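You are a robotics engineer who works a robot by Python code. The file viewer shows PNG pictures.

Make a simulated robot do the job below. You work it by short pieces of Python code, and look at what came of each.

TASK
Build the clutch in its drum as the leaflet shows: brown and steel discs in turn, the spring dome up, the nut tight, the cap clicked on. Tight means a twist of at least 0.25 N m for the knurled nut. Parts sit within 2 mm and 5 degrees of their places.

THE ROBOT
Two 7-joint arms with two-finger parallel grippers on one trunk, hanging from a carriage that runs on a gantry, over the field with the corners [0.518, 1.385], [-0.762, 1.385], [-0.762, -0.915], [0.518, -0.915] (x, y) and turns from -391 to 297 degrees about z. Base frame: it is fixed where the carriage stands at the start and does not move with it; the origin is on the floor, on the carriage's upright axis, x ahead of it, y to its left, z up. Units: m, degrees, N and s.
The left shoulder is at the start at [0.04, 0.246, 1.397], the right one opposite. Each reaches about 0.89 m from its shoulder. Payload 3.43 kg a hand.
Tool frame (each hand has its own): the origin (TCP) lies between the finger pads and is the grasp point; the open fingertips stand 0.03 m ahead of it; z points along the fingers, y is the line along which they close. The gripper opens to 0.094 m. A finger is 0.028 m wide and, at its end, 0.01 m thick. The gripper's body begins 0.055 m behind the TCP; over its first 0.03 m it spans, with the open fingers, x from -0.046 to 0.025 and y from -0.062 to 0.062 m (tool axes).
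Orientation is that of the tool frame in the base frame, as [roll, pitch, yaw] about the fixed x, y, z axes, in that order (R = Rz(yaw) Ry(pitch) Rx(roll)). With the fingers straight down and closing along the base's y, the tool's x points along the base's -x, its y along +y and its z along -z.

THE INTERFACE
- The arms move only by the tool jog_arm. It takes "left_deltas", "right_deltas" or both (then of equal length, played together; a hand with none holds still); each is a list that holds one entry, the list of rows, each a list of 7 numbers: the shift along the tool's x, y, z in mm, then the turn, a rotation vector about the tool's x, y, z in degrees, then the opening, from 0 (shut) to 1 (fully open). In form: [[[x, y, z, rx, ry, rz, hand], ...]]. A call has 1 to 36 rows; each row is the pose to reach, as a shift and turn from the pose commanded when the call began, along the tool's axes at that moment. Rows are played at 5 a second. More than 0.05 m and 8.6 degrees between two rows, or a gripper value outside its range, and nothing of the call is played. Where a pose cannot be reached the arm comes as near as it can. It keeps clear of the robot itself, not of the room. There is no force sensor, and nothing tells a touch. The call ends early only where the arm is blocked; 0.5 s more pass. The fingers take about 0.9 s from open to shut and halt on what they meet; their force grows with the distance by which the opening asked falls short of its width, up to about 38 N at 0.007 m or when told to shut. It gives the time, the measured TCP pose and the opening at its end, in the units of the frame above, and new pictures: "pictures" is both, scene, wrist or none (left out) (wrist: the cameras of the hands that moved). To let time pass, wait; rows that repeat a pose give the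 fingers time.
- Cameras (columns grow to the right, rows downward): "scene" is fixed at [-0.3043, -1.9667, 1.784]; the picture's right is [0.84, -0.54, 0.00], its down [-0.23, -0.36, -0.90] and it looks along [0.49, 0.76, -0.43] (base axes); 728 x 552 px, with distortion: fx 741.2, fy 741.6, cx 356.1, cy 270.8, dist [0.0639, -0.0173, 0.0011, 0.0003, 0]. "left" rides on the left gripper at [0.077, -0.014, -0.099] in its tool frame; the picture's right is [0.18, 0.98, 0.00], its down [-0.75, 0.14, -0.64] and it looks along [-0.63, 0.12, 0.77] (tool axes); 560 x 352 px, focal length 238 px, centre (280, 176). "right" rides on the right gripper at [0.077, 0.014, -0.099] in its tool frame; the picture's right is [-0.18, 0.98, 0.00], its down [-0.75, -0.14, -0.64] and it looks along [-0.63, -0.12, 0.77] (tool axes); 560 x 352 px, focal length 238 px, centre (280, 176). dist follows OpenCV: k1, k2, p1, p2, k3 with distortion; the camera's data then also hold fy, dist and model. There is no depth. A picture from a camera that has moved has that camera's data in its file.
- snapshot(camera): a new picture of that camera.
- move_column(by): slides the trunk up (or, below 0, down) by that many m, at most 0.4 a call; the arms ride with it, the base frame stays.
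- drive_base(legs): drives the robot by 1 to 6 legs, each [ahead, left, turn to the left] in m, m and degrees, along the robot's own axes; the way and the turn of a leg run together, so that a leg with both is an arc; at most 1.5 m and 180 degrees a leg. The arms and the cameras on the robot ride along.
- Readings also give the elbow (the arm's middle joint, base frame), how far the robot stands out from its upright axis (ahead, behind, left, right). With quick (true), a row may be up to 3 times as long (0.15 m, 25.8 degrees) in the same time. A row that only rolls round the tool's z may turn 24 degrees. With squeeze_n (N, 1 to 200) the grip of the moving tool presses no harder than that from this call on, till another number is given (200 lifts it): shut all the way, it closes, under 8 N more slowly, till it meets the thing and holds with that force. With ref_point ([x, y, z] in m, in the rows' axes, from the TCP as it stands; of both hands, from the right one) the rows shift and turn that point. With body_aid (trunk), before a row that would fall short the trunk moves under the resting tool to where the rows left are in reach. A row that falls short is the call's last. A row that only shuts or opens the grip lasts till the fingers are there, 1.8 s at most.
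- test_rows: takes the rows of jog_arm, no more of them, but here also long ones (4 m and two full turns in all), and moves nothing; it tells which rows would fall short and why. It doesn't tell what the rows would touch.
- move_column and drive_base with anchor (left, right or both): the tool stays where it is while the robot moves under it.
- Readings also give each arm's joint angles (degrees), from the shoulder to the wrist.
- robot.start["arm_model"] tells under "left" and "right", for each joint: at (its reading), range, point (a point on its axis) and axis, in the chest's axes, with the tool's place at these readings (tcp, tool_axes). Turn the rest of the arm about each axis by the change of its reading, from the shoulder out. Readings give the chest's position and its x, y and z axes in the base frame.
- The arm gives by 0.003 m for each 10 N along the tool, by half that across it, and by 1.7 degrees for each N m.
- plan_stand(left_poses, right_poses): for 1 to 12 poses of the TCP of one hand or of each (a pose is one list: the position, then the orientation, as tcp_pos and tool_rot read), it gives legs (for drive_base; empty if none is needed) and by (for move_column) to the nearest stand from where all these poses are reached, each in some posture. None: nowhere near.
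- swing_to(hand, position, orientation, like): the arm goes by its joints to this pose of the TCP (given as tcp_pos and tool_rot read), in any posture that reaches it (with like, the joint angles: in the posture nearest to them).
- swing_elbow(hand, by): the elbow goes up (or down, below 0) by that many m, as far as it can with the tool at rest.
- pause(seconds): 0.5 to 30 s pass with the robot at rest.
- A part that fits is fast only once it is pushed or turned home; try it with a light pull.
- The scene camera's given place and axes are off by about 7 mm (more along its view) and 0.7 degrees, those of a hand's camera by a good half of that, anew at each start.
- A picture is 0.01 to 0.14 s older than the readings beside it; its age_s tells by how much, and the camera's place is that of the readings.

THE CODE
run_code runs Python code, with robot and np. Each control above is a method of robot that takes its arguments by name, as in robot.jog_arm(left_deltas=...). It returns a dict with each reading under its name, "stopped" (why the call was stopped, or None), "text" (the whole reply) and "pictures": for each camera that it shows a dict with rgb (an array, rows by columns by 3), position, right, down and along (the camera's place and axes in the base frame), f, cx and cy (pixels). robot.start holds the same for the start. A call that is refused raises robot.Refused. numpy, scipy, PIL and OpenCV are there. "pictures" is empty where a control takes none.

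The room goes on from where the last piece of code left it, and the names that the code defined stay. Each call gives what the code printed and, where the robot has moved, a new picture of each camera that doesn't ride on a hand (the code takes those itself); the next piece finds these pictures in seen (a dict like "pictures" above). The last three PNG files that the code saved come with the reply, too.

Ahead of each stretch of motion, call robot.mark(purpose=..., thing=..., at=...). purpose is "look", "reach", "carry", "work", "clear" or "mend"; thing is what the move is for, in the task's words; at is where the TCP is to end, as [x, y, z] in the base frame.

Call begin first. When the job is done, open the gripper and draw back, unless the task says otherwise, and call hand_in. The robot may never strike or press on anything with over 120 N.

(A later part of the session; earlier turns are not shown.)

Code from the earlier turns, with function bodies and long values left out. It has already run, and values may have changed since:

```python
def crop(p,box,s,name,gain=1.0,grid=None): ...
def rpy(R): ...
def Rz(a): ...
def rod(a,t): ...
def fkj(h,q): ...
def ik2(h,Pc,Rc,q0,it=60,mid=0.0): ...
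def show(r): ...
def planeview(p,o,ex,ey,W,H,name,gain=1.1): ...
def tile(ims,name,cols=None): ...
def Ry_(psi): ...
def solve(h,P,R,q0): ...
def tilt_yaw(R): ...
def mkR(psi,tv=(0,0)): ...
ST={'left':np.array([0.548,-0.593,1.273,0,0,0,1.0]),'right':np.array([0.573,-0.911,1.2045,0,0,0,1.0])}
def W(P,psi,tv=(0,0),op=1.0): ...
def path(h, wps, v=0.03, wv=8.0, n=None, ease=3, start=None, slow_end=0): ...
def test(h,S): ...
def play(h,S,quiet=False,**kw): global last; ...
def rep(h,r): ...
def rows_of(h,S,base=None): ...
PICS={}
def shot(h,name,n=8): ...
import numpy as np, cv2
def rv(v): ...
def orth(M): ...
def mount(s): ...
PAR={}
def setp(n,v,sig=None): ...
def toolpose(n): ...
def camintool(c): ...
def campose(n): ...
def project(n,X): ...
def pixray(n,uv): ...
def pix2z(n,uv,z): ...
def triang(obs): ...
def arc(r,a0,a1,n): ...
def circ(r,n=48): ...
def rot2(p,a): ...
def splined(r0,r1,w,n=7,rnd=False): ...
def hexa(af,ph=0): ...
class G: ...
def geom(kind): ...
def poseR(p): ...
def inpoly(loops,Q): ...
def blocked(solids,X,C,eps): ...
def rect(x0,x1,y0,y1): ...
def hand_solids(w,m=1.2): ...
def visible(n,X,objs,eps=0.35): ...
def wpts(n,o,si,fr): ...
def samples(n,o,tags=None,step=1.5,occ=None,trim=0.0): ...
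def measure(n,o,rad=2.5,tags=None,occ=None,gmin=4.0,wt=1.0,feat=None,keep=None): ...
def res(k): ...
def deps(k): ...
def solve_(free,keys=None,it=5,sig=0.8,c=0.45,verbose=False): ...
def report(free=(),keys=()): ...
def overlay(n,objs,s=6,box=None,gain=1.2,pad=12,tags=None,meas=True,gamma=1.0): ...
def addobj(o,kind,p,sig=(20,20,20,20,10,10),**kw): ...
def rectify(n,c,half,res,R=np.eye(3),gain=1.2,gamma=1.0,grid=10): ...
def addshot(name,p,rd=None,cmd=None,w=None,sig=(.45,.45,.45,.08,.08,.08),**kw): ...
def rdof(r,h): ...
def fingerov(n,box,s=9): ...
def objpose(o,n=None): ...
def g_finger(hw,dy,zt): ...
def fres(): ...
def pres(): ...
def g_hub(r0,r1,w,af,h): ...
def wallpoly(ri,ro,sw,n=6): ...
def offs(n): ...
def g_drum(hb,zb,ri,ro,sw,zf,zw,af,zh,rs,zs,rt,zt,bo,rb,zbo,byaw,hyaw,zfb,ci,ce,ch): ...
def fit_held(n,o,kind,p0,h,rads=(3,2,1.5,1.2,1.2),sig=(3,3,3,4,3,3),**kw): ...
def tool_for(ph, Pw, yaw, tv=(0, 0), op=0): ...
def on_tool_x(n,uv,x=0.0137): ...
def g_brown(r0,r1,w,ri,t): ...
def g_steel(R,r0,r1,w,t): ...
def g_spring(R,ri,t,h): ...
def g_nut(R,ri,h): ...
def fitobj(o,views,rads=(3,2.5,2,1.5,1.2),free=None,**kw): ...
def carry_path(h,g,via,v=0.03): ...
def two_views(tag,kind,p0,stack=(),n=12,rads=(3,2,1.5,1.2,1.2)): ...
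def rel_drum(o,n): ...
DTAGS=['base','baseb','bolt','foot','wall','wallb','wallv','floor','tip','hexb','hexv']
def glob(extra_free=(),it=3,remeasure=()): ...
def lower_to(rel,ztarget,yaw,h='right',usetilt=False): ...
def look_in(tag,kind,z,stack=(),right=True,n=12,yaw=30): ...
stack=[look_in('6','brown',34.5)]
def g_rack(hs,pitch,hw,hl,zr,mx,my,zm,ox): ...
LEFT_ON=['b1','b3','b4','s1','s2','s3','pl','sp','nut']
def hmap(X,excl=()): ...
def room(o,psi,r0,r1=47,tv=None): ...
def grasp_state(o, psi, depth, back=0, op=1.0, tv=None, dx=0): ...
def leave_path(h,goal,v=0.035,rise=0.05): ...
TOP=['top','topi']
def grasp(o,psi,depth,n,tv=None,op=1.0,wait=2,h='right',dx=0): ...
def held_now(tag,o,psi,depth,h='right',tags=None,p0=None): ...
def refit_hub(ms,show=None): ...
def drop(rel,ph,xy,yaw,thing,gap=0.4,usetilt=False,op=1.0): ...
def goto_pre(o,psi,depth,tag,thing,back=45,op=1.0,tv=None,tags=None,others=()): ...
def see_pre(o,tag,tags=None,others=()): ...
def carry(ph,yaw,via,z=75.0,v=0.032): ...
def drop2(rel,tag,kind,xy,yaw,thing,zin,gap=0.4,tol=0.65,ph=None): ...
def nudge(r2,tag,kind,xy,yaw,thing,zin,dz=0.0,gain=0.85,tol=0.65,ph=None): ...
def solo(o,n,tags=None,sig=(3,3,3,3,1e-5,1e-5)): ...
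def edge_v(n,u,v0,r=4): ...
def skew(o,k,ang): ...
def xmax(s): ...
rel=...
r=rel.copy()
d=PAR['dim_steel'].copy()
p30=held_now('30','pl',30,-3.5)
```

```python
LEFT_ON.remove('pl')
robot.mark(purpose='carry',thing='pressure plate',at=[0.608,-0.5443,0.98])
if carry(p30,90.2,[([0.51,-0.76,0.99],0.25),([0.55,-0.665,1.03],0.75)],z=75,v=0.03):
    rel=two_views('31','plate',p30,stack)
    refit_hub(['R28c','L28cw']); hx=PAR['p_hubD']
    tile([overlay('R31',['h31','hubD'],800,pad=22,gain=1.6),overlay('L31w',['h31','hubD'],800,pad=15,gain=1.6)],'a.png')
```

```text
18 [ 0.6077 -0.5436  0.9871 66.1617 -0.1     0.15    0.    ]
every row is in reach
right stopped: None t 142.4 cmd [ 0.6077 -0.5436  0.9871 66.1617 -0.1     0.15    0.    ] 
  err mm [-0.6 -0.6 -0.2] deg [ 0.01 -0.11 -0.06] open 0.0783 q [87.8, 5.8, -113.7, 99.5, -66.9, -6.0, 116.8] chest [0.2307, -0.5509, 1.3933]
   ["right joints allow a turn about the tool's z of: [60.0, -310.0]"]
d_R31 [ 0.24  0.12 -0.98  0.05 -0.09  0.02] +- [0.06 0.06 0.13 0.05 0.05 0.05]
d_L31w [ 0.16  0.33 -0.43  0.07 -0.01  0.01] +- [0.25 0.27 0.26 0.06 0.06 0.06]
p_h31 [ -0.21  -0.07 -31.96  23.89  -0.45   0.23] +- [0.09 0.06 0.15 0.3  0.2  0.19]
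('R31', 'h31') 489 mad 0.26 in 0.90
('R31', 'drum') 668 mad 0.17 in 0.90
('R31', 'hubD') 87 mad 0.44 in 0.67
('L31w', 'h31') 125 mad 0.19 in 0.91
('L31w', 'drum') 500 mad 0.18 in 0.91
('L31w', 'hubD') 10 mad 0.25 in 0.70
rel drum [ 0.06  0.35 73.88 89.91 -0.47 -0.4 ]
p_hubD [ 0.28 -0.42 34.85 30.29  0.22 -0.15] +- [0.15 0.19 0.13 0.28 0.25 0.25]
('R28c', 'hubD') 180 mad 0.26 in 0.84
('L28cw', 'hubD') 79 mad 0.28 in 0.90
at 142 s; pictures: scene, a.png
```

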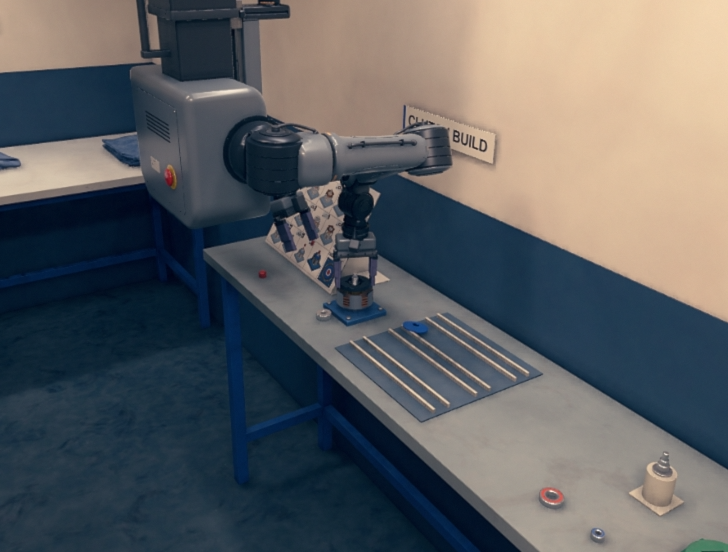

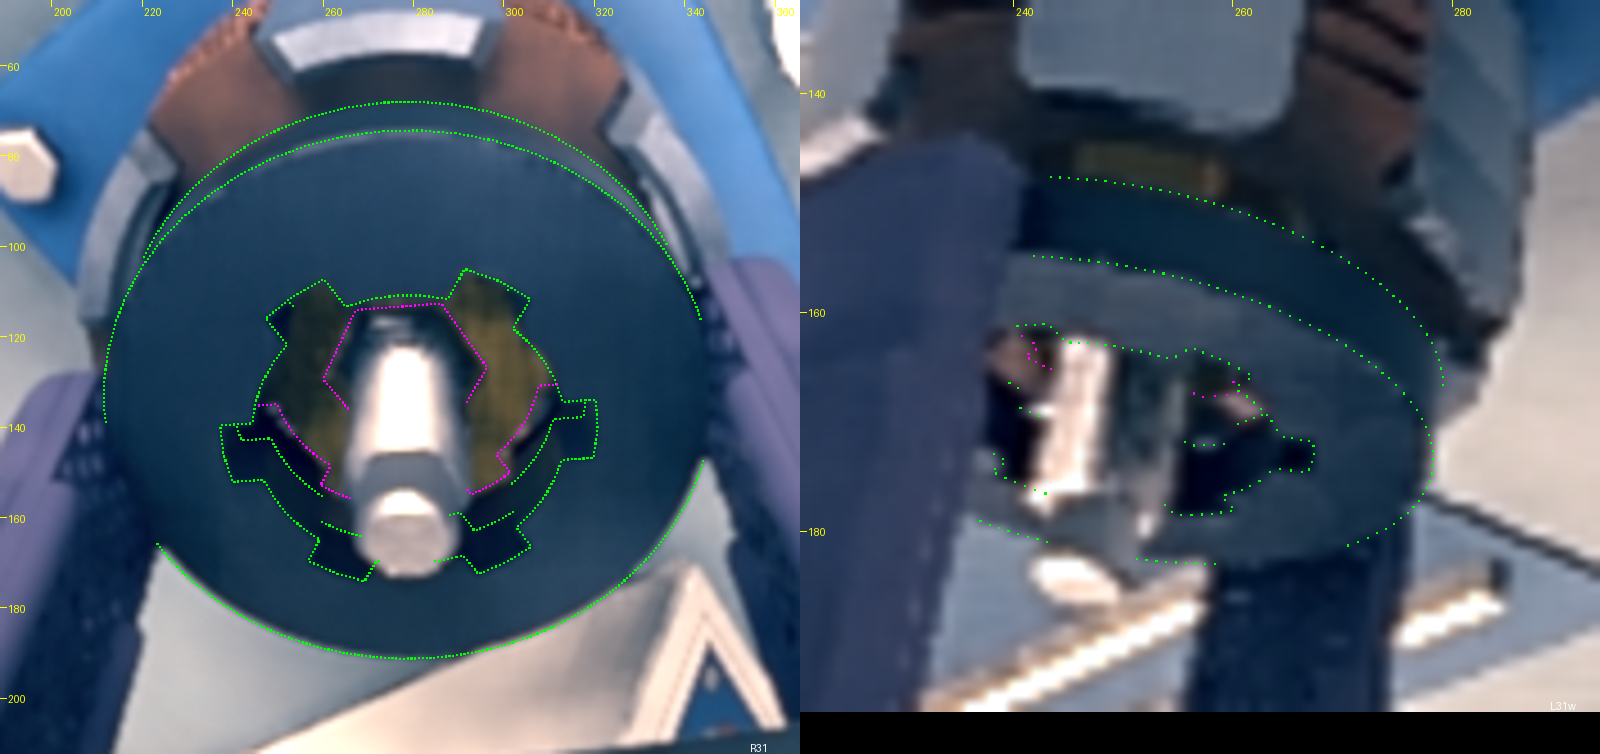

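```python
r=rel.copy(); xy=hx[:2]*0.7; r[:2]=xy+(r[:2]-xy)*0.8
r2=drop2(r,'31','plate',xy,hx[3],'pressure plate',59.5,gap=2.6,tol=0.75)
```

```text
right stopped: None t 143.5 cmd [ 0.6078 -0.5441  0.9803 66.5431 -0.1     0.15    0.    ] 
  err mm [-0.5 -0.3 -0.4] deg [-0.12 -0.16 -0.04] open 0.0783 q [87.2, 5.8, -114.2, 99.1, -66.4, -6.6, 116.0] chest [0.2307, -0.551, 1.3933]
   ["right joints allow a turn about the tool's z of: [60.0, -310.0]"]
d_R31b [-0.33 -0.43 -0.5   0.04 -0.03  0.03] +- [0.06 0.06 0.11 0.05 0.05 0.05]
d_L31bw [ 0.19  0.33 -0.44  0.07  0.    0.02] +- [0.25 0.27 0.26 0.06 0.06 0.06]
p_h31b [ -0.17  -0.12 -32.02  23.83  -0.36   0.14] +- [0.1  0.05 0.15 0.29 0.21 0.19]
('R31b', 'h31b') 500 mad 0.32 in 0.83
('R31b', 'drum') 678 mad 0.19 in 0.86
('R31b', 'hubD') 110 mad 0.45 in 0.67
('L31bw', 'h31b') 116 mad 0.22 in 0.95
('L31bw', 'drum') 490 mad 0.18 in 0.91
('L31bw', 'hubD') 19 mad 0.45 in 0.68
rel drum [-0.66 -0.59 67.27 90.32 -0.37 -0.38]
at 143 s; pictures: scene
```

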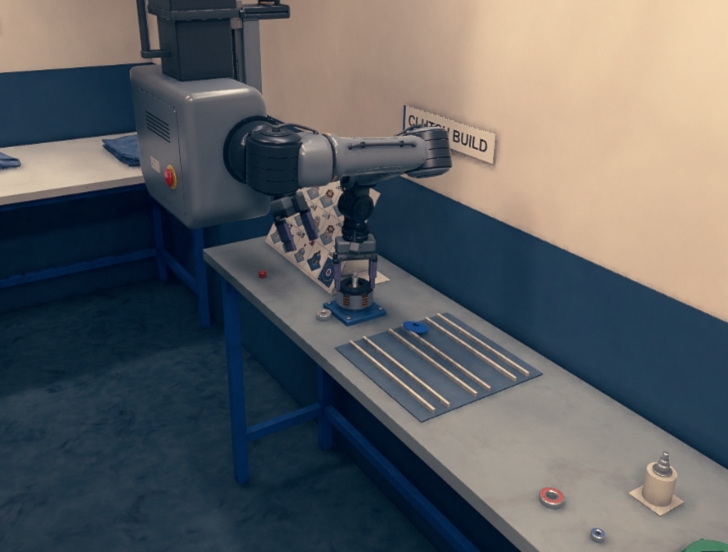

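```python
r3=nudge(r2,'32','plate',xy,hx[3],'pressure plate',59.5,dz=0.0,gain=0.75,tol=0.7,ph=PAR['p_h31b'])
```

```text
right stopped: None t 144.0 cmd [ 0.6084 -0.5439  0.9803 66.5146 -0.1     0.15    0.    ] 
  err mm [-0.8  1.3 -0.1] deg [-0.12 -0.16 -0.01] open 0.0783 q [87.2, 5.6, -114.1, 98.9, -66.4, -6.5, 116.0] chest [0.2308, -0.551, 1.3933]
   ["right joints allow a turn about the tool's z of: [60.0, -310.0]"]
d_R32 [-0.41 -0.23 -0.72  0.06 -0.04  0.04] +- [0.06 0.06 0.11 0.05 0.05 0.05]
d_L32w [ 0.16  0.36 -0.33  0.07 -0.    0.01] +- [0.25 0.27 0.26 0.06 0.06 0.06]
p_h32 [ -0.19  -0.04 -32.    23.92  -0.18   0.14] +- [0.09 0.05 0.15 0.3  0.21 0.19]
('R32', 'h32') 463 mad 0.29 in 0.82
('R32', 'drum') 688 mad 0.17 in 0.91
('R32', 'hubD') 96 mad 0.35 in 0.71
('L32w', 'h32') 122 mad 0.23 in 0.88
('L32w', 'drum') 484 mad 0.17 in 0.90
('L32w', 'hubD') 22 mad 0.27 in 0.77
rel drum [-0.08  0.69 67.39 90.42 -0.33 -0.21]
at 144 s; pictures: scene, a.png
```

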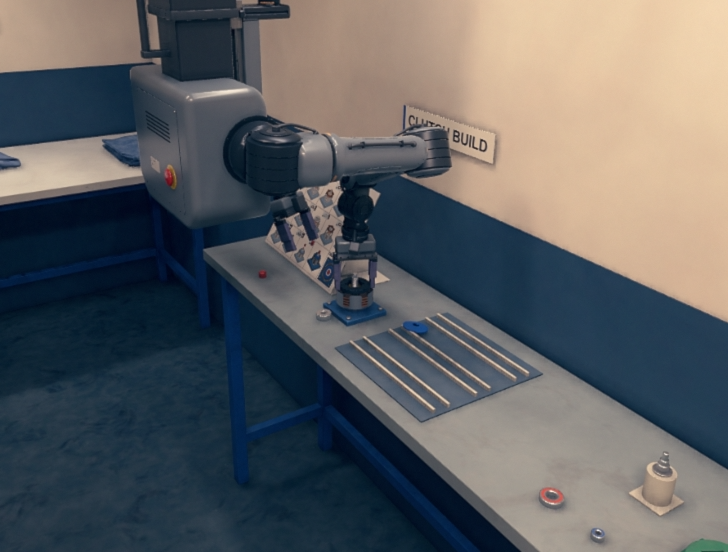

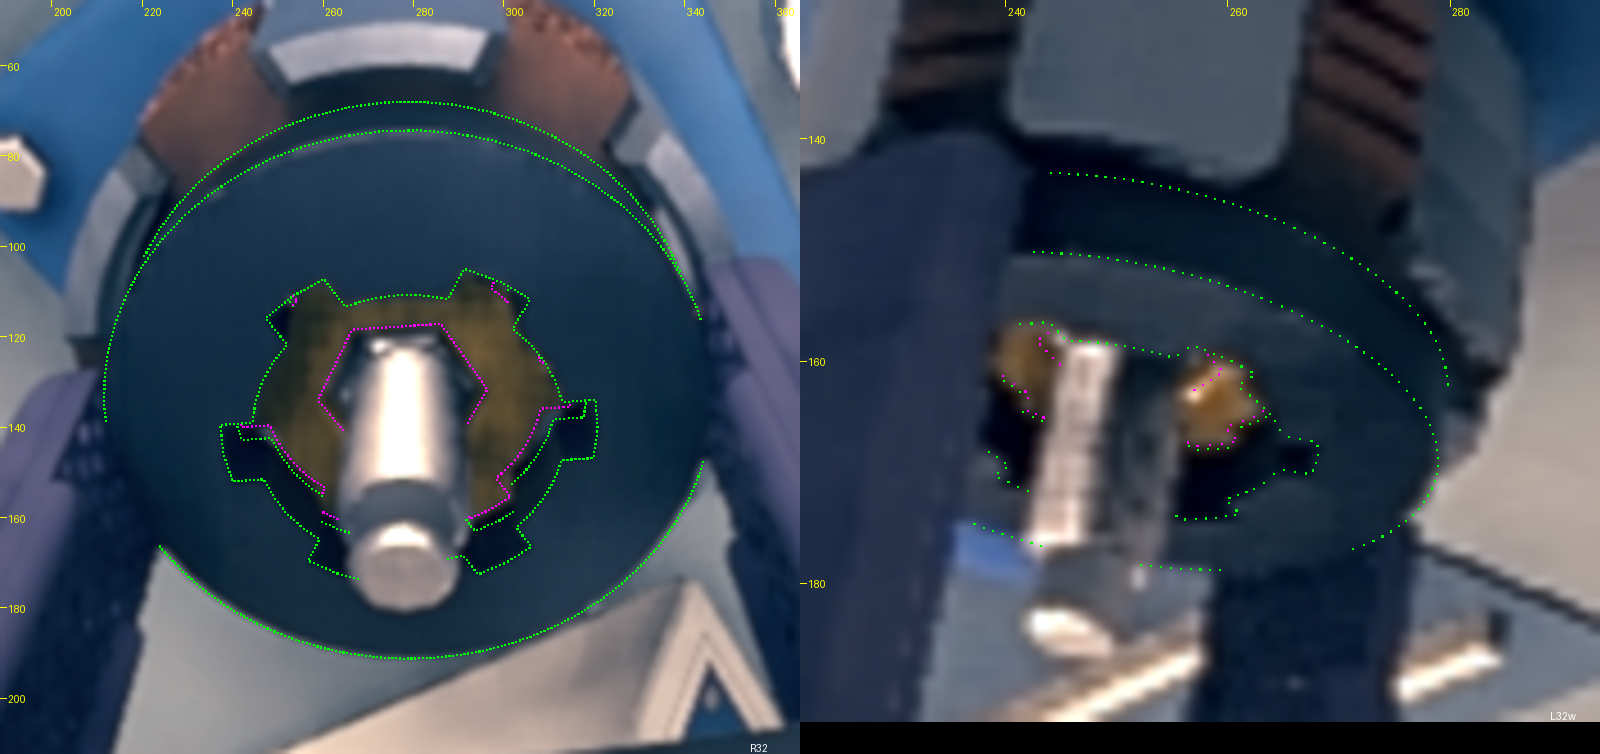

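```python
r=r3.copy(); r[:2]=xy+np.array([-0.15,0.2]); r[3]=90.3
r4=nudge(r,'33','plate',xy,30.3,'pressure plate',59.5,dz=-0.2,gain=1.0,tol=0.8,ph=PAR['p_h32'])
```

```text
right stopped: None t 144.4 cmd [ 0.6085 -0.5441  0.9801 66.5146 -0.1     0.15    0.    ] 
  err mm [-0.4  1.1  0.2] deg [-0.12 -0.16  0.09] open 0.0783 q [87.2, 5.7, -114.1, 98.8, -66.4, -6.5, 115.8] chest [0.2308, -0.551, 1.3933]
   ["right joints allow a turn about the tool's z of: [60.0, -310.0]"]
d_R33 [-0.22 -0.2  -0.71  0.07 -0.02  0.05] +- [0.06 0.06 0.12 0.05 0.05 0.05]
d_L33w [ 0.15  0.35 -0.34  0.07  0.    0.01] +- [0.25 0.27 0.26 0.06 0.06 0.06]
p_h33 [ -0.22   0.03 -31.93  23.79  -0.28   0.21] +- [0.1  0.06 0.16 0.3  0.21 0.19]
('R33', 'h33') 462 mad 0.29 in 0.81
('R33', 'drum') 692 mad 0.17 in 0.90
('R33', 'hubD') 92 mad 0.37 in 0.66
('L33w', 'h33') 124 mad 0.23 in 0.90
('L33w', 'drum') 486 mad 0.17 in 0.91
('L33w', 'hubD') 19 mad 0.32 in 0.74
rel drum [ 0.38  0.37 67.47 90.35 -0.41 -0.24]
right stopped: None t 145.4 cmd [ 0.6085 -0.5441  0.9801 66.5146 -0.1     0.15    1.    ] 
  err mm [0.1 0.8 0.4] deg [-0.12 -0.16  0.09] open 0.0942 q [87.2, 5.7, -114.1, 98.8, -66.4, -6.5, 115.8] chest [0.2309, -0.551, 1.3933]
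   ["right joints allow a turn about the tool's z of: [60.0, -310.0]"]
p_in33c [ 0.29 -0.21 59.96 30.01 -0.46  0.07] +- [0.08 0.09 0.14 0.27 0.2  0.22]
('L33cw', 'in33c') 111 mad 0.14 in 0.99
('R33c', 'in33c') 398 mad 0.24 in 0.78
at 145 s; pictures: scene, a.png
```

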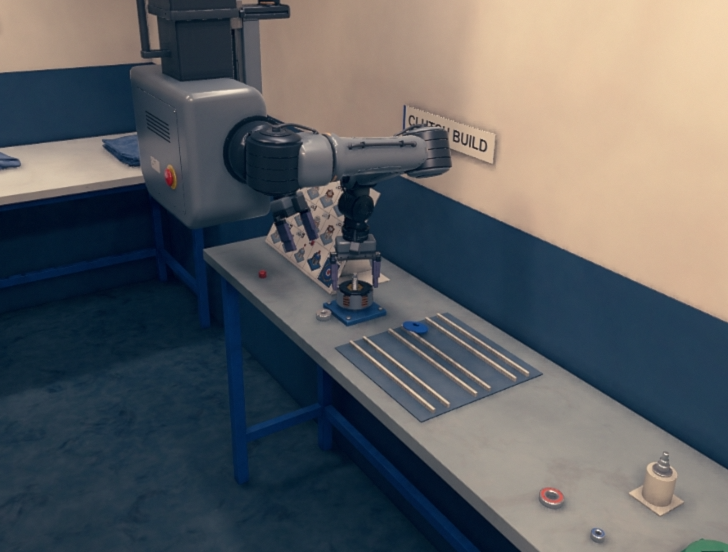

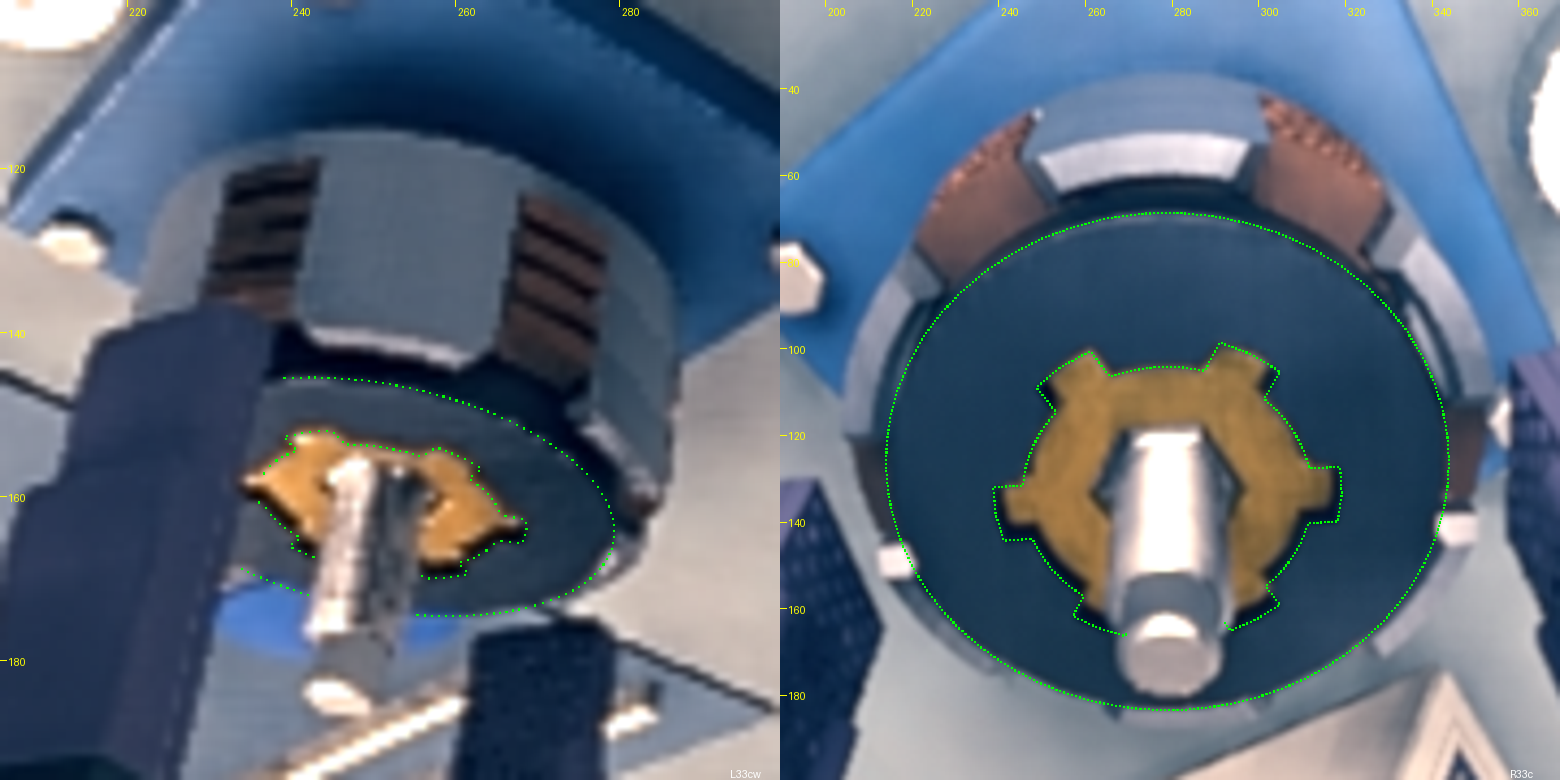

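```python
print(room('sp',10,31.5,38),room('sp',5,31.5,38))
if goto_pre('sp',5,0.3,'34','spring',back=40,op=0.8,others=['rack']):
    crop(PICS['R34'],(215,45,345,175),9,'b.png',1.2,20)
```

```text
[8.8 4.4] [7.6 5.1]
14
every row is in reach
right stopped: None t 148.7 cmd [ 0.6943 -0.708   0.9596  5.      0.5912 10.628   0.8   ] 
  err mm [-1.4 -1.2  1. ] deg [-0.04  0.06  0.06] open 0.0749 q [82.7, 25.6, -110.7, 84.4, -70.7, 5.2, 143.9] chest [0.2317, -0.5505, 1.3947]
   ["right joints allow a turn about the tool's z of: [30.0, -330.0]"]
p_sp [ 681.46 -707.06  891.06  -16.43    0.78   10.63] +- [0.09 0.12 0.21 1.84 0.38 0.33]
d_R34 [-0.83  0.8  -0.01  0.06  0.03 -0.04] +- [0.11 0.14 0.18 0.05 0.07 0.03]
('R34', 'sp') 274 mad 0.19 in 0.94
offs [-1.7293  0.3639  1.1785  0.0561  0.0123  0.0718  0.    ]
at 149 s; pictures: scene, a.png, b.png
```

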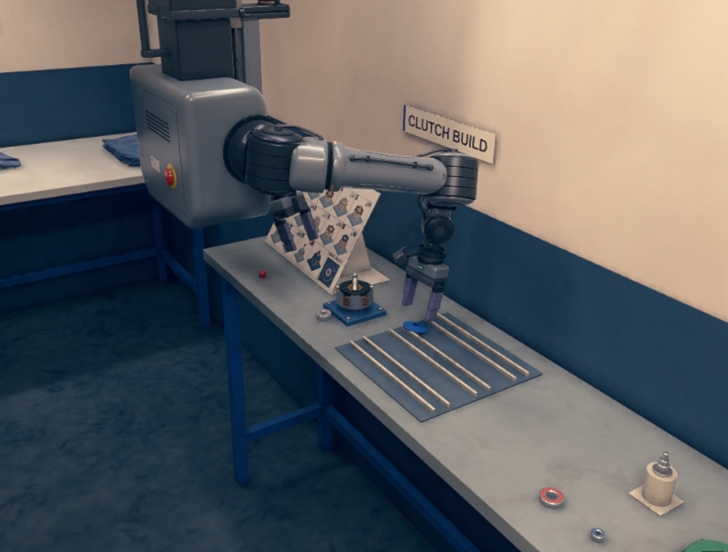

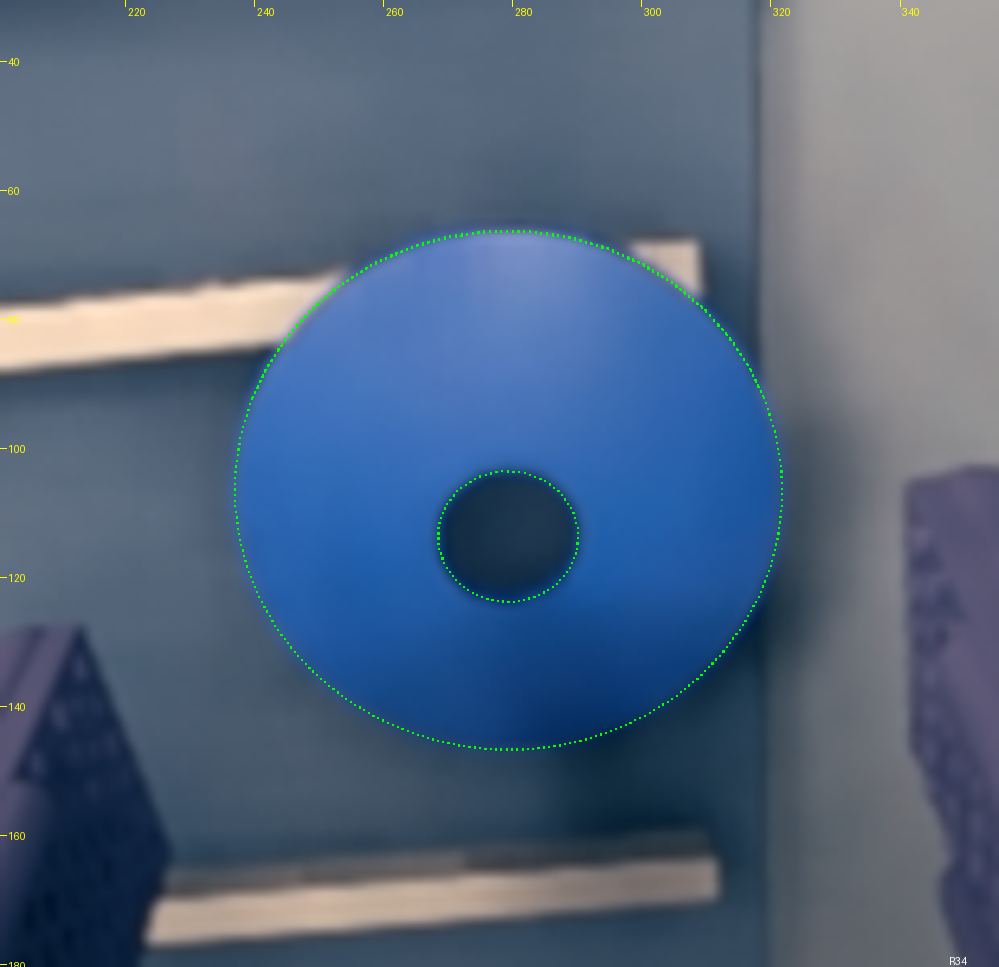

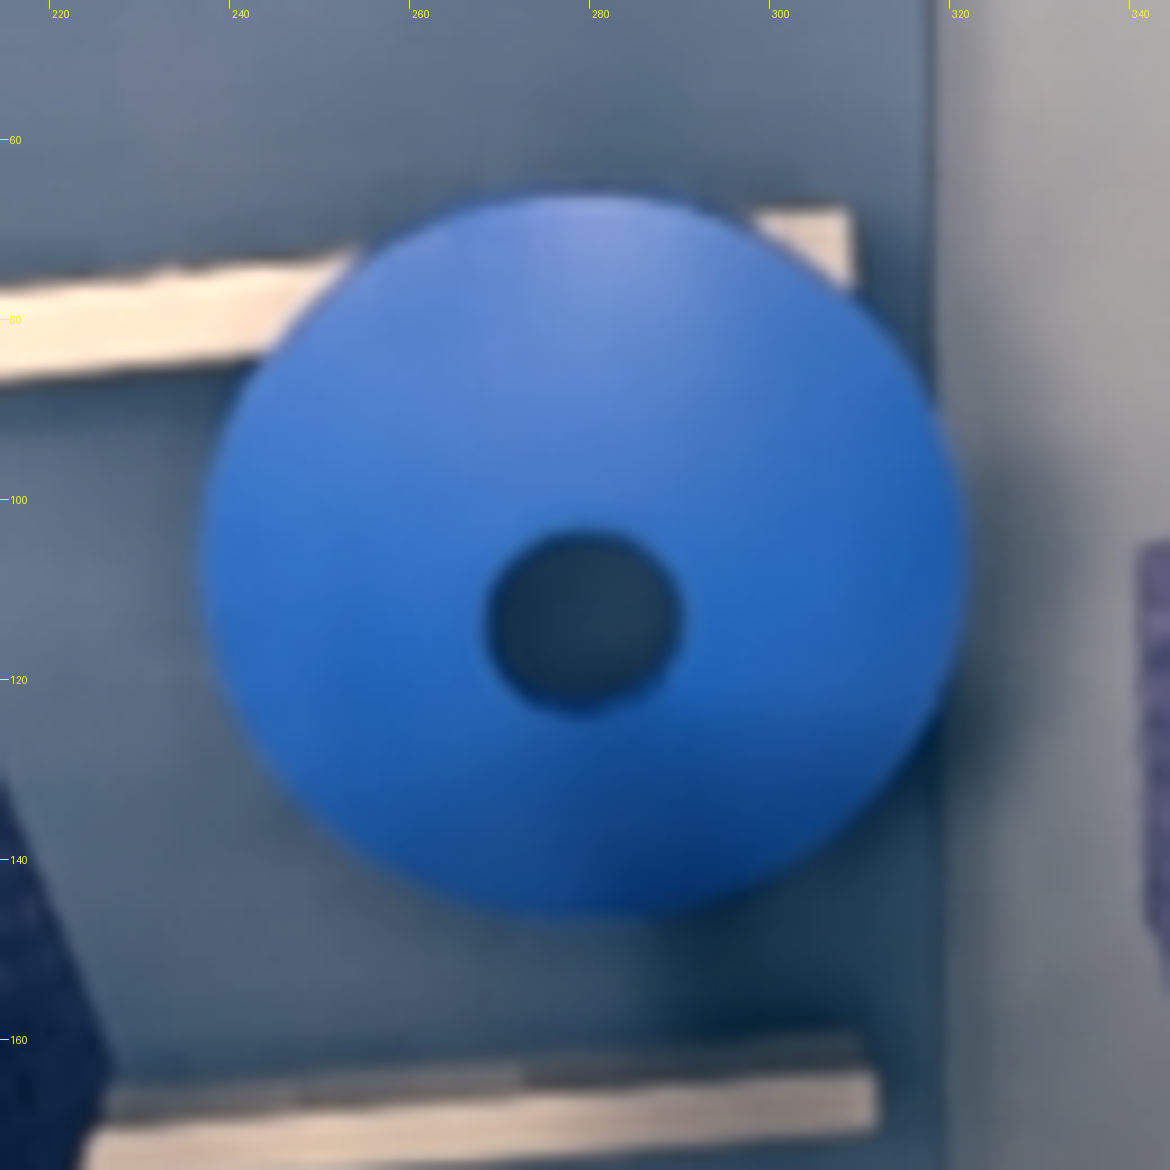

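```python
for rad in (1.5,1.2):
    for n in ('R34','S0','L1','R1','R2'): measure(n,'sp',rad,tags=TOP,wt=1 if n=='R34' else .6,occ=[])
    solve_(['p_sp','dim_spring'],it=3)
report(['p_sp','dim_spring'],[(n,'sp') for n in ('R34','S0','L1','R1','R2')])
d=PAR['dim_spring']; print('bore above rim top',d[3]-d[2])
grasp('sp',5,2.3-d[2],'R34',op=0.8,dx=-0.2)
p35=held_now('35','sp',5,1.2,tags=TOP)
```

```text
p_sp [ 681.27 -707.02  889.46  -15.53    0.24   11.24] +- [0.2  0.06 0.83 2.44 0.45 0.48]
dim_spring [32.    8.31  1.85  6.61] +- [0.09 0.11 0.82 0.86]
('R34', 'sp') 207 mad 0.11 in 0.95
('S0', 'sp') 67 mad 0.14 in 0.96
('L1', 'sp') 73 mad 0.14 in 0.99
('R1', 'sp') 96 mad 0.15 in 0.95
('R2', 'sp') 52 mad 0.16 in 0.98
bore above rim top 4.7564483952355445
right stopped: None t 151.7 cmd [ 0.6886 -0.7075  0.9173  4.9439  0.2363 11.2008  0.    ] 
  err mm [-0.4 -0.3  1.1] deg [-0.2  -0.16 -0.02] open 0.0625 q [79.2, 23.0, -113.4, 79.8, -66.9, 4.2, 142.5] chest [0.2313, -0.5511, 1.3941]
   ["right joints allow a turn about the tool's z of: [30.0, -330.0]"]
p_h35 [ -0.77  -0.05 -29.1  -20.72   0.43   0.21] +- [0.18 0.08 0.33 1.88 0.45 0.41]
('R35', 'h35') 208 mad 0.12 in 0.92
at 152 s; pictures: scene, a.png
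```

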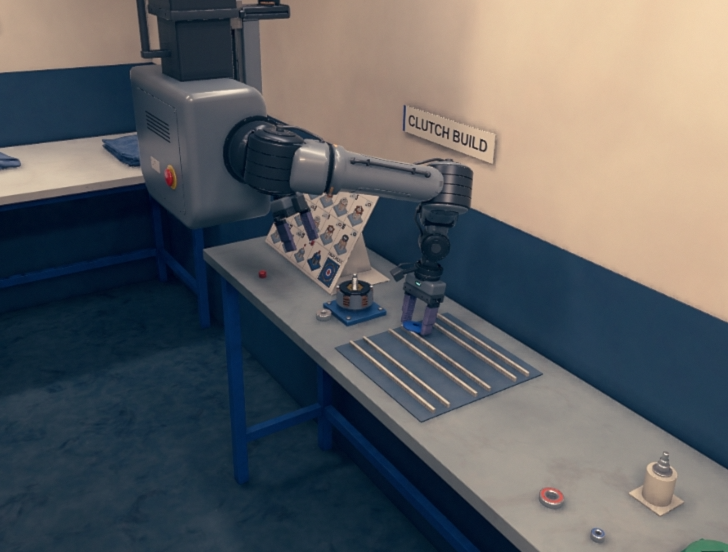

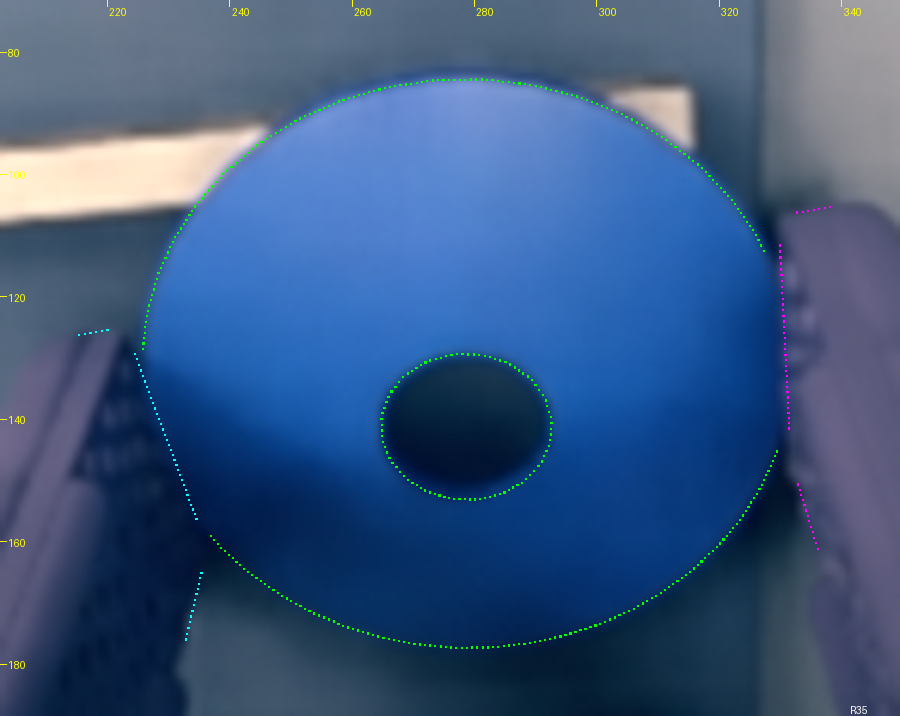

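```python
LEFT_ON.remove('sp')
robot.mark(purpose='carry',thing='spring',at=[0.608,-0.5443,0.983])
ph=p35.copy(); ph[3]=0; ph[4:6]=0
if carry(ph,80,[([0.678,-0.685,0.985],0.25)],z=106,v=0.028):
    rel=two_views('36','spring',ph,stack)
    tile([overlay('R36',['h36','drum'],800,pad=5,gain=1.3,tags=DTAGS+TOP),overlay('L36w',['h36','drum'],800,pad=5,gain=1.3)],'a.png')
```

```text
19 [ 0.6078 -0.5429  1.0152 80.     -0.1     0.15    0.    ]
every row is in reach
right stopped: None t 155.9 cmd [ 0.6078 -0.5429  1.0152 80.     -0.1     0.15    0.    ] 
  err mm [-0.7  1.2  0.2] deg [ 0.   -0.13  0.  ] open 0.0625 q [92.3, 5.9, -112.8, 102.8, -67.5, -2.6, 105.8] chest [0.2308, -0.5507, 1.3908]
   ["right joints allow a turn about the tool's z of: [70.0, -300.0]"]
d_R36 [-0.39  0.36 -0.37  0.06 -0.04  0.04] +- [0.1  0.1  0.17 0.06 0.06 0.06]
d_L36w [ 0.25  0.17 -0.53  0.07 -0.    0.02] +- [0.24 0.27 0.26 0.06 0.06 0.06]
p_h36 [ -1.12   0.04 -29.02   0.6    0.13   0.01] +- [0.1  0.06 0.2  1.64 0.29 0.26]
('R36', 'h36') 302 mad 0.31 in 0.77
('R36', 'drum') 534 mad 0.21 in 0.88
('R36', 'hubD') 18 mad 0.19 in 0.94
('L36w', 'h36') 92 mad 0.21 in 0.88
('L36w', 'drum') 512 mad 0.16 in 0.92
('L36w', 'hubD') 46 mad 0.19 in 0.93
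rel drum [ -1.24   1.93 105.51  80.59   0.03   0.1 ]
at 156 s; pictures: scene, a.png
```

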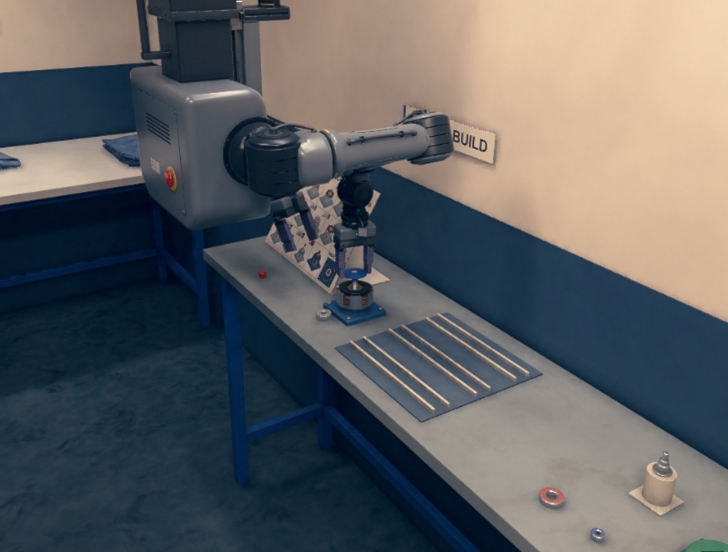

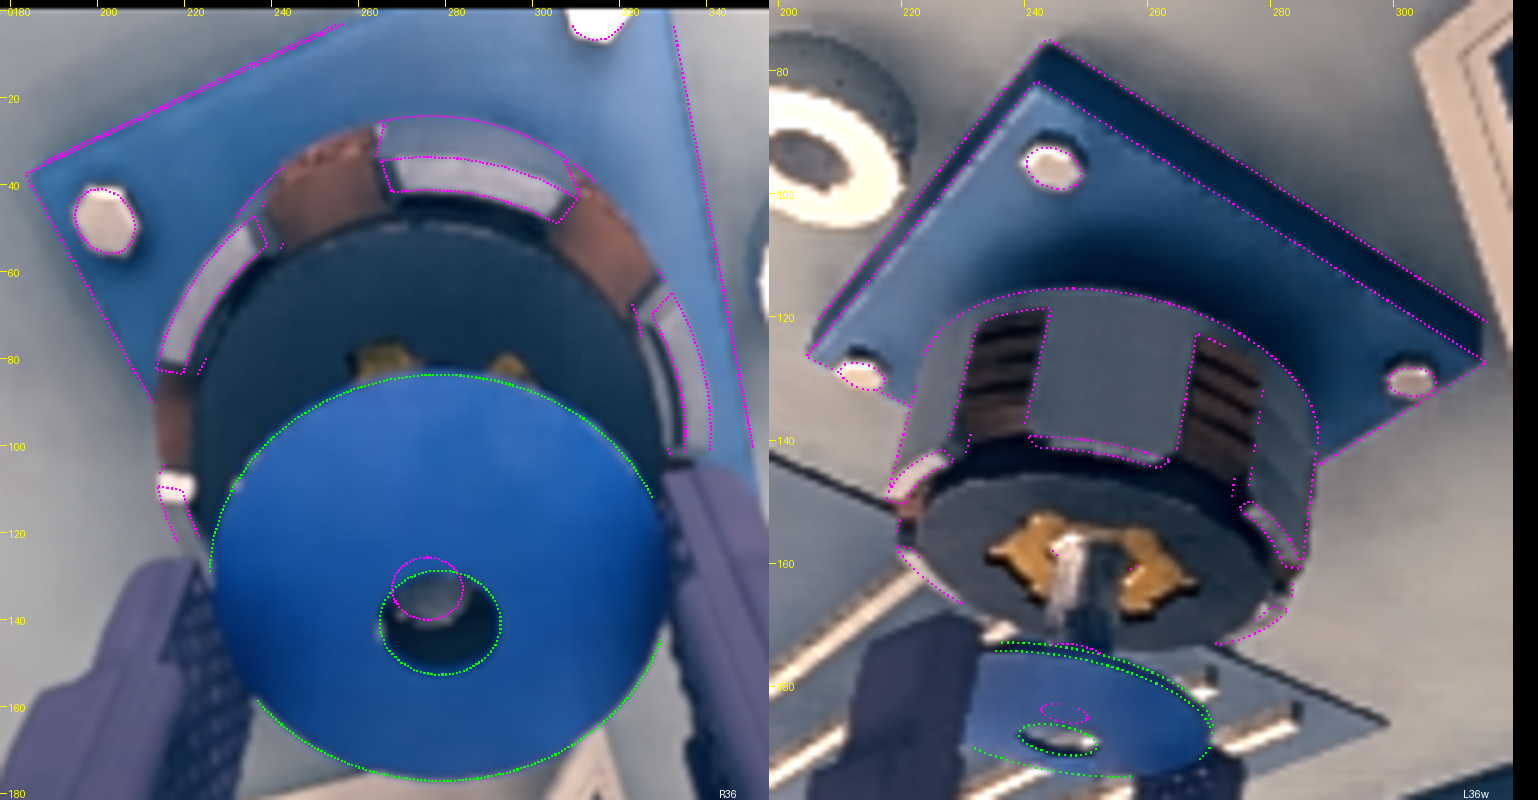

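```python
r=rel.copy(); r[:2]*=0.8; r[3]=30
g=lower_to(r,94.5,30); a=g.copy(); a[2]=ST['right'][2]-0.002
play('right',np.vstack([a,path('right',[g],n=3,ease=1,start=a)]))
rel=two_views('37','spring',PAR['p_h36'],stack,rads=(2,1.5,1.2))
tile([overlay('R37',['h37','drum'],800,pad=5,gain=1.3,tags=DTAGS+TOP),overlay('L37w',['h37','drum'],800,pad=5,gain=1.3)],'a.png')
```

```text
right stopped: None t 156.9 cmd [ 0.6088 -0.5445  1.0042 80.     -0.1     0.15    0.    ] 
  err mm [-0.  -0.3 -0.8] deg [-0.1  -0.12  0.  ] open 0.0625 q [91.3, 6.1, -113.7, 101.9, -66.7, -3.5, 104.8] chest [0.2309, -0.5507, 1.3908]
   ["right joints allow a turn about the tool's z of: [70.0, -290.0]"]
d_R37 [-0.27  0.14 -0.22  0.06 -0.01  0.03] +- [0.08 0.08 0.16 0.05 0.05 0.06]
d_L37w [ 0.23  0.22 -0.5   0.07 -0.01  0.01] +- [0.24 0.27 0.26 0.06 0.06 0.06]
p_h37 [ -1.03   0.05 -29.14   2.07   0.01  -0.12] +- [0.1  0.06 0.2  1.61 0.29 0.28]
('R37', 'h37') 299 mad 0.28 in 0.78
('R37', 'drum') 584 mad 0.18 in 0.81
('R37', 'hubD') 1 mad 1.25 in 0.00
('L37w', 'h37') 87 mad 0.27 in 0.85
('L37w', 'drum') 514 mad 0.17 in 0.90
('L37w', 'hubD') 46 mad 0.24 in 0.98
rel drum [ 0.31 -1.13 94.58 82.07  0.08 -0.03]
at 157 s; pictures: scene, a.png
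```

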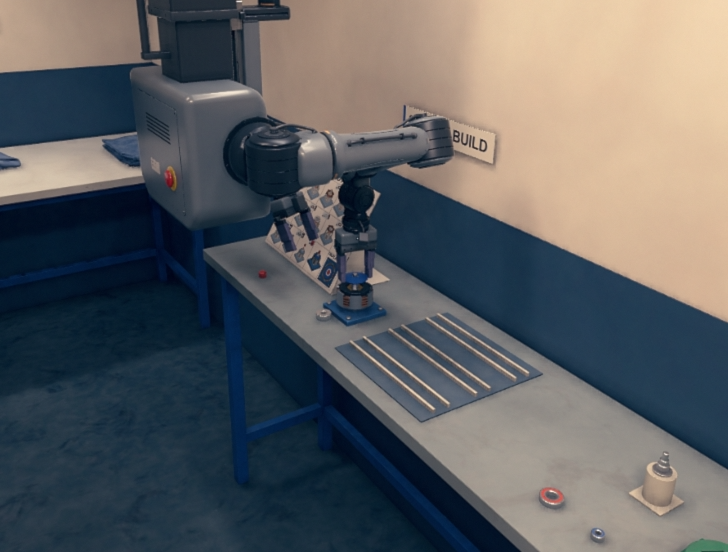

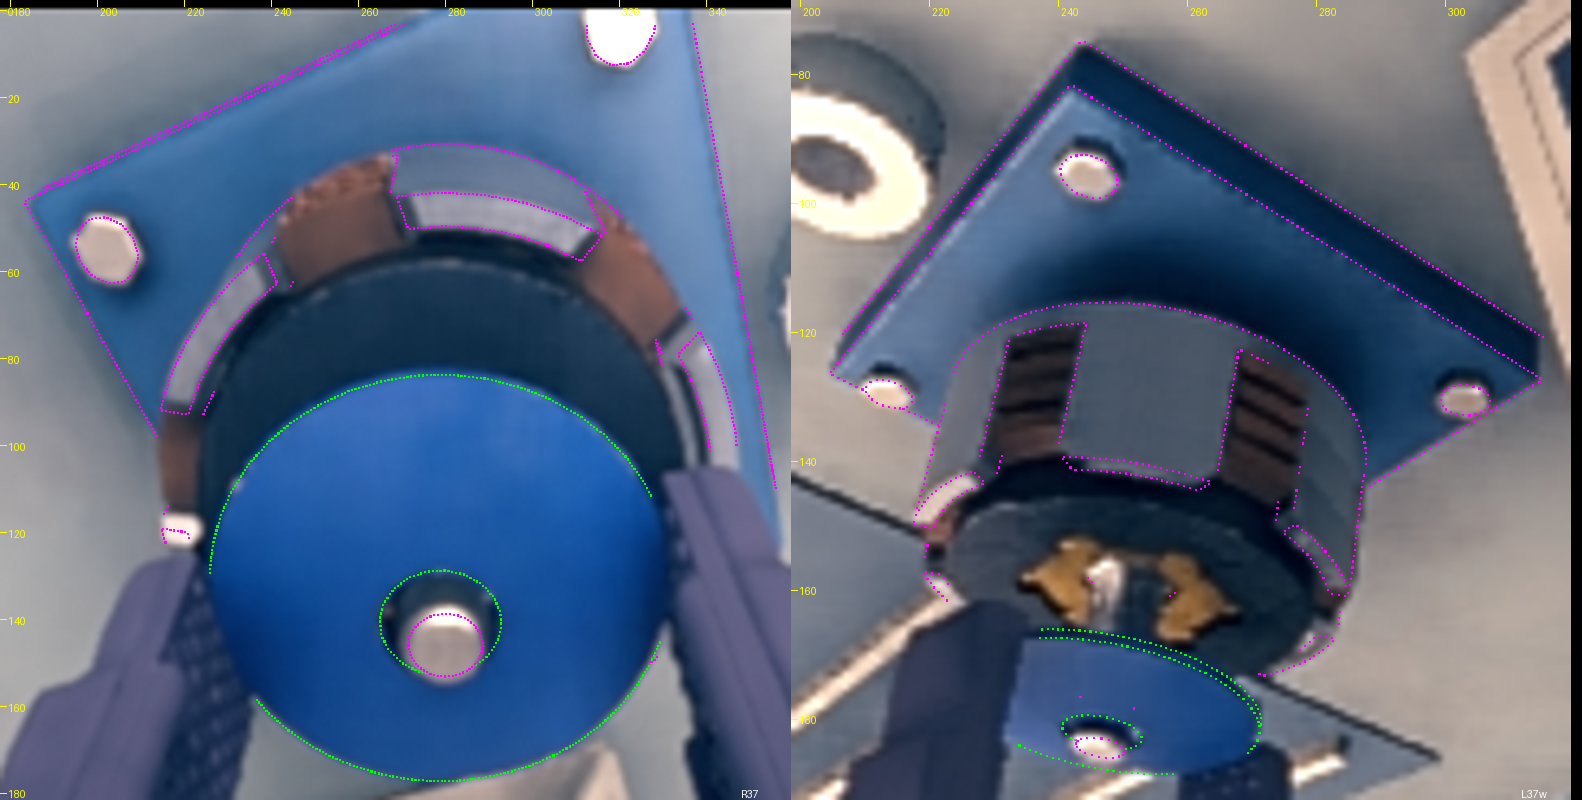

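```python
g=ST['right'].copy(); g[0]-=0.00015; g[1]+=0.0005; g[2]+=(73.4-rel[2])*1e-3
a=g.copy(); a[2]=ST['right'][2]-0.002
play('right',np.vstack([a,path('right',[g],n=5,ease=1.5,start=a)]))
rel=two_views('38','spring',PAR['p_h37'],stack,rads=(2,1.5,1.2))
if abs(rel[2]-73.4)<1.5 and np.abs(rel[4:6]).max()<2:
    robot.mark(purpose='clear',thing='spring',at=[0.608,-0.5443,1.03])
    o=ST['right'].copy(); o[6]=0.8; play('right',np.vstack([o,o]))
    stack.append(look_in('39','spring',71.3,stack))
else: tile([overlay('R38',['h38','drum'],800,pad=5,gain=1.3,tags=DTAGS+TOP),overlay('L38w',['h38','drum'],800,pad=5,gain=1.3)],'a.png')
```

```text
right stopped: None t 158.4 cmd [ 0.6087 -0.544   0.983  80.     -0.1     0.15    0.    ] 
  err mm [-1.2 -0.2  0.9] deg [ 0.   -0.13  0.1 ] open 0.0625 q [89.5, 5.2, -115.9, 99.9, -64.6, -4.8, 103.7] chest [0.2306, -0.5507, 1.3915]
   ["right joints allow a turn about the tool's z of: [70.0, -290.0]"]
d_R38 [ 0.06 -0.16 -0.15  0.03 -0.05  0.02] +- [0.06 0.06 0.11 0.05 0.05 0.05]
d_L38w [ 0.2   0.43 -0.3   0.07 -0.01  0.02] +- [0.25 0.28 0.27 0.06 0.06 0.06]
p_h38 [ -0.82  -0.06 -29.11   2.03   0.23  -0.31] +- [0.1  0.06 0.2  1.61 0.31 0.29]
('R38', 'h38') 270 mad 0.19 in 0.77
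('R38', 'drum') 695 mad 0.22 in 0.81
('L38w', 'h38') 68 mad 0.22 in 0.78
('L38w', 'drum') 515 mad 0.16 in 0.90
rel drum [ 0.02 -0.56 74.06 82.05  0.31  0.17]
right stopped: None t 159.4 cmd [ 0.6087 -0.544   0.983  80.     -0.1     0.15    0.8   ] 
  err mm [-1.2 -0.2  1. ] deg [-0.1  -0.12  0.1 ] open 0.0754 q [89.5, 5.2, -115.9, 99.9, -64.6, -4.8, 103.7] chest [0.2306, -0.5508, 1.3915]
   ["right joints allow a turn about the tool's z of: [70.0, -290.0]"]
p_in39 [-0.03 -0.62 70.98 30.07  0.02 -0.13] +- [0.08 0.09 0.17 1.32 0.28 0.29]
('L39w', 'in39') 59 mad 0.16 in 0.78
('R39', 'in39') 229 mad 0.08 in 0.97
at 159 s; pictures: scene, a.png
```

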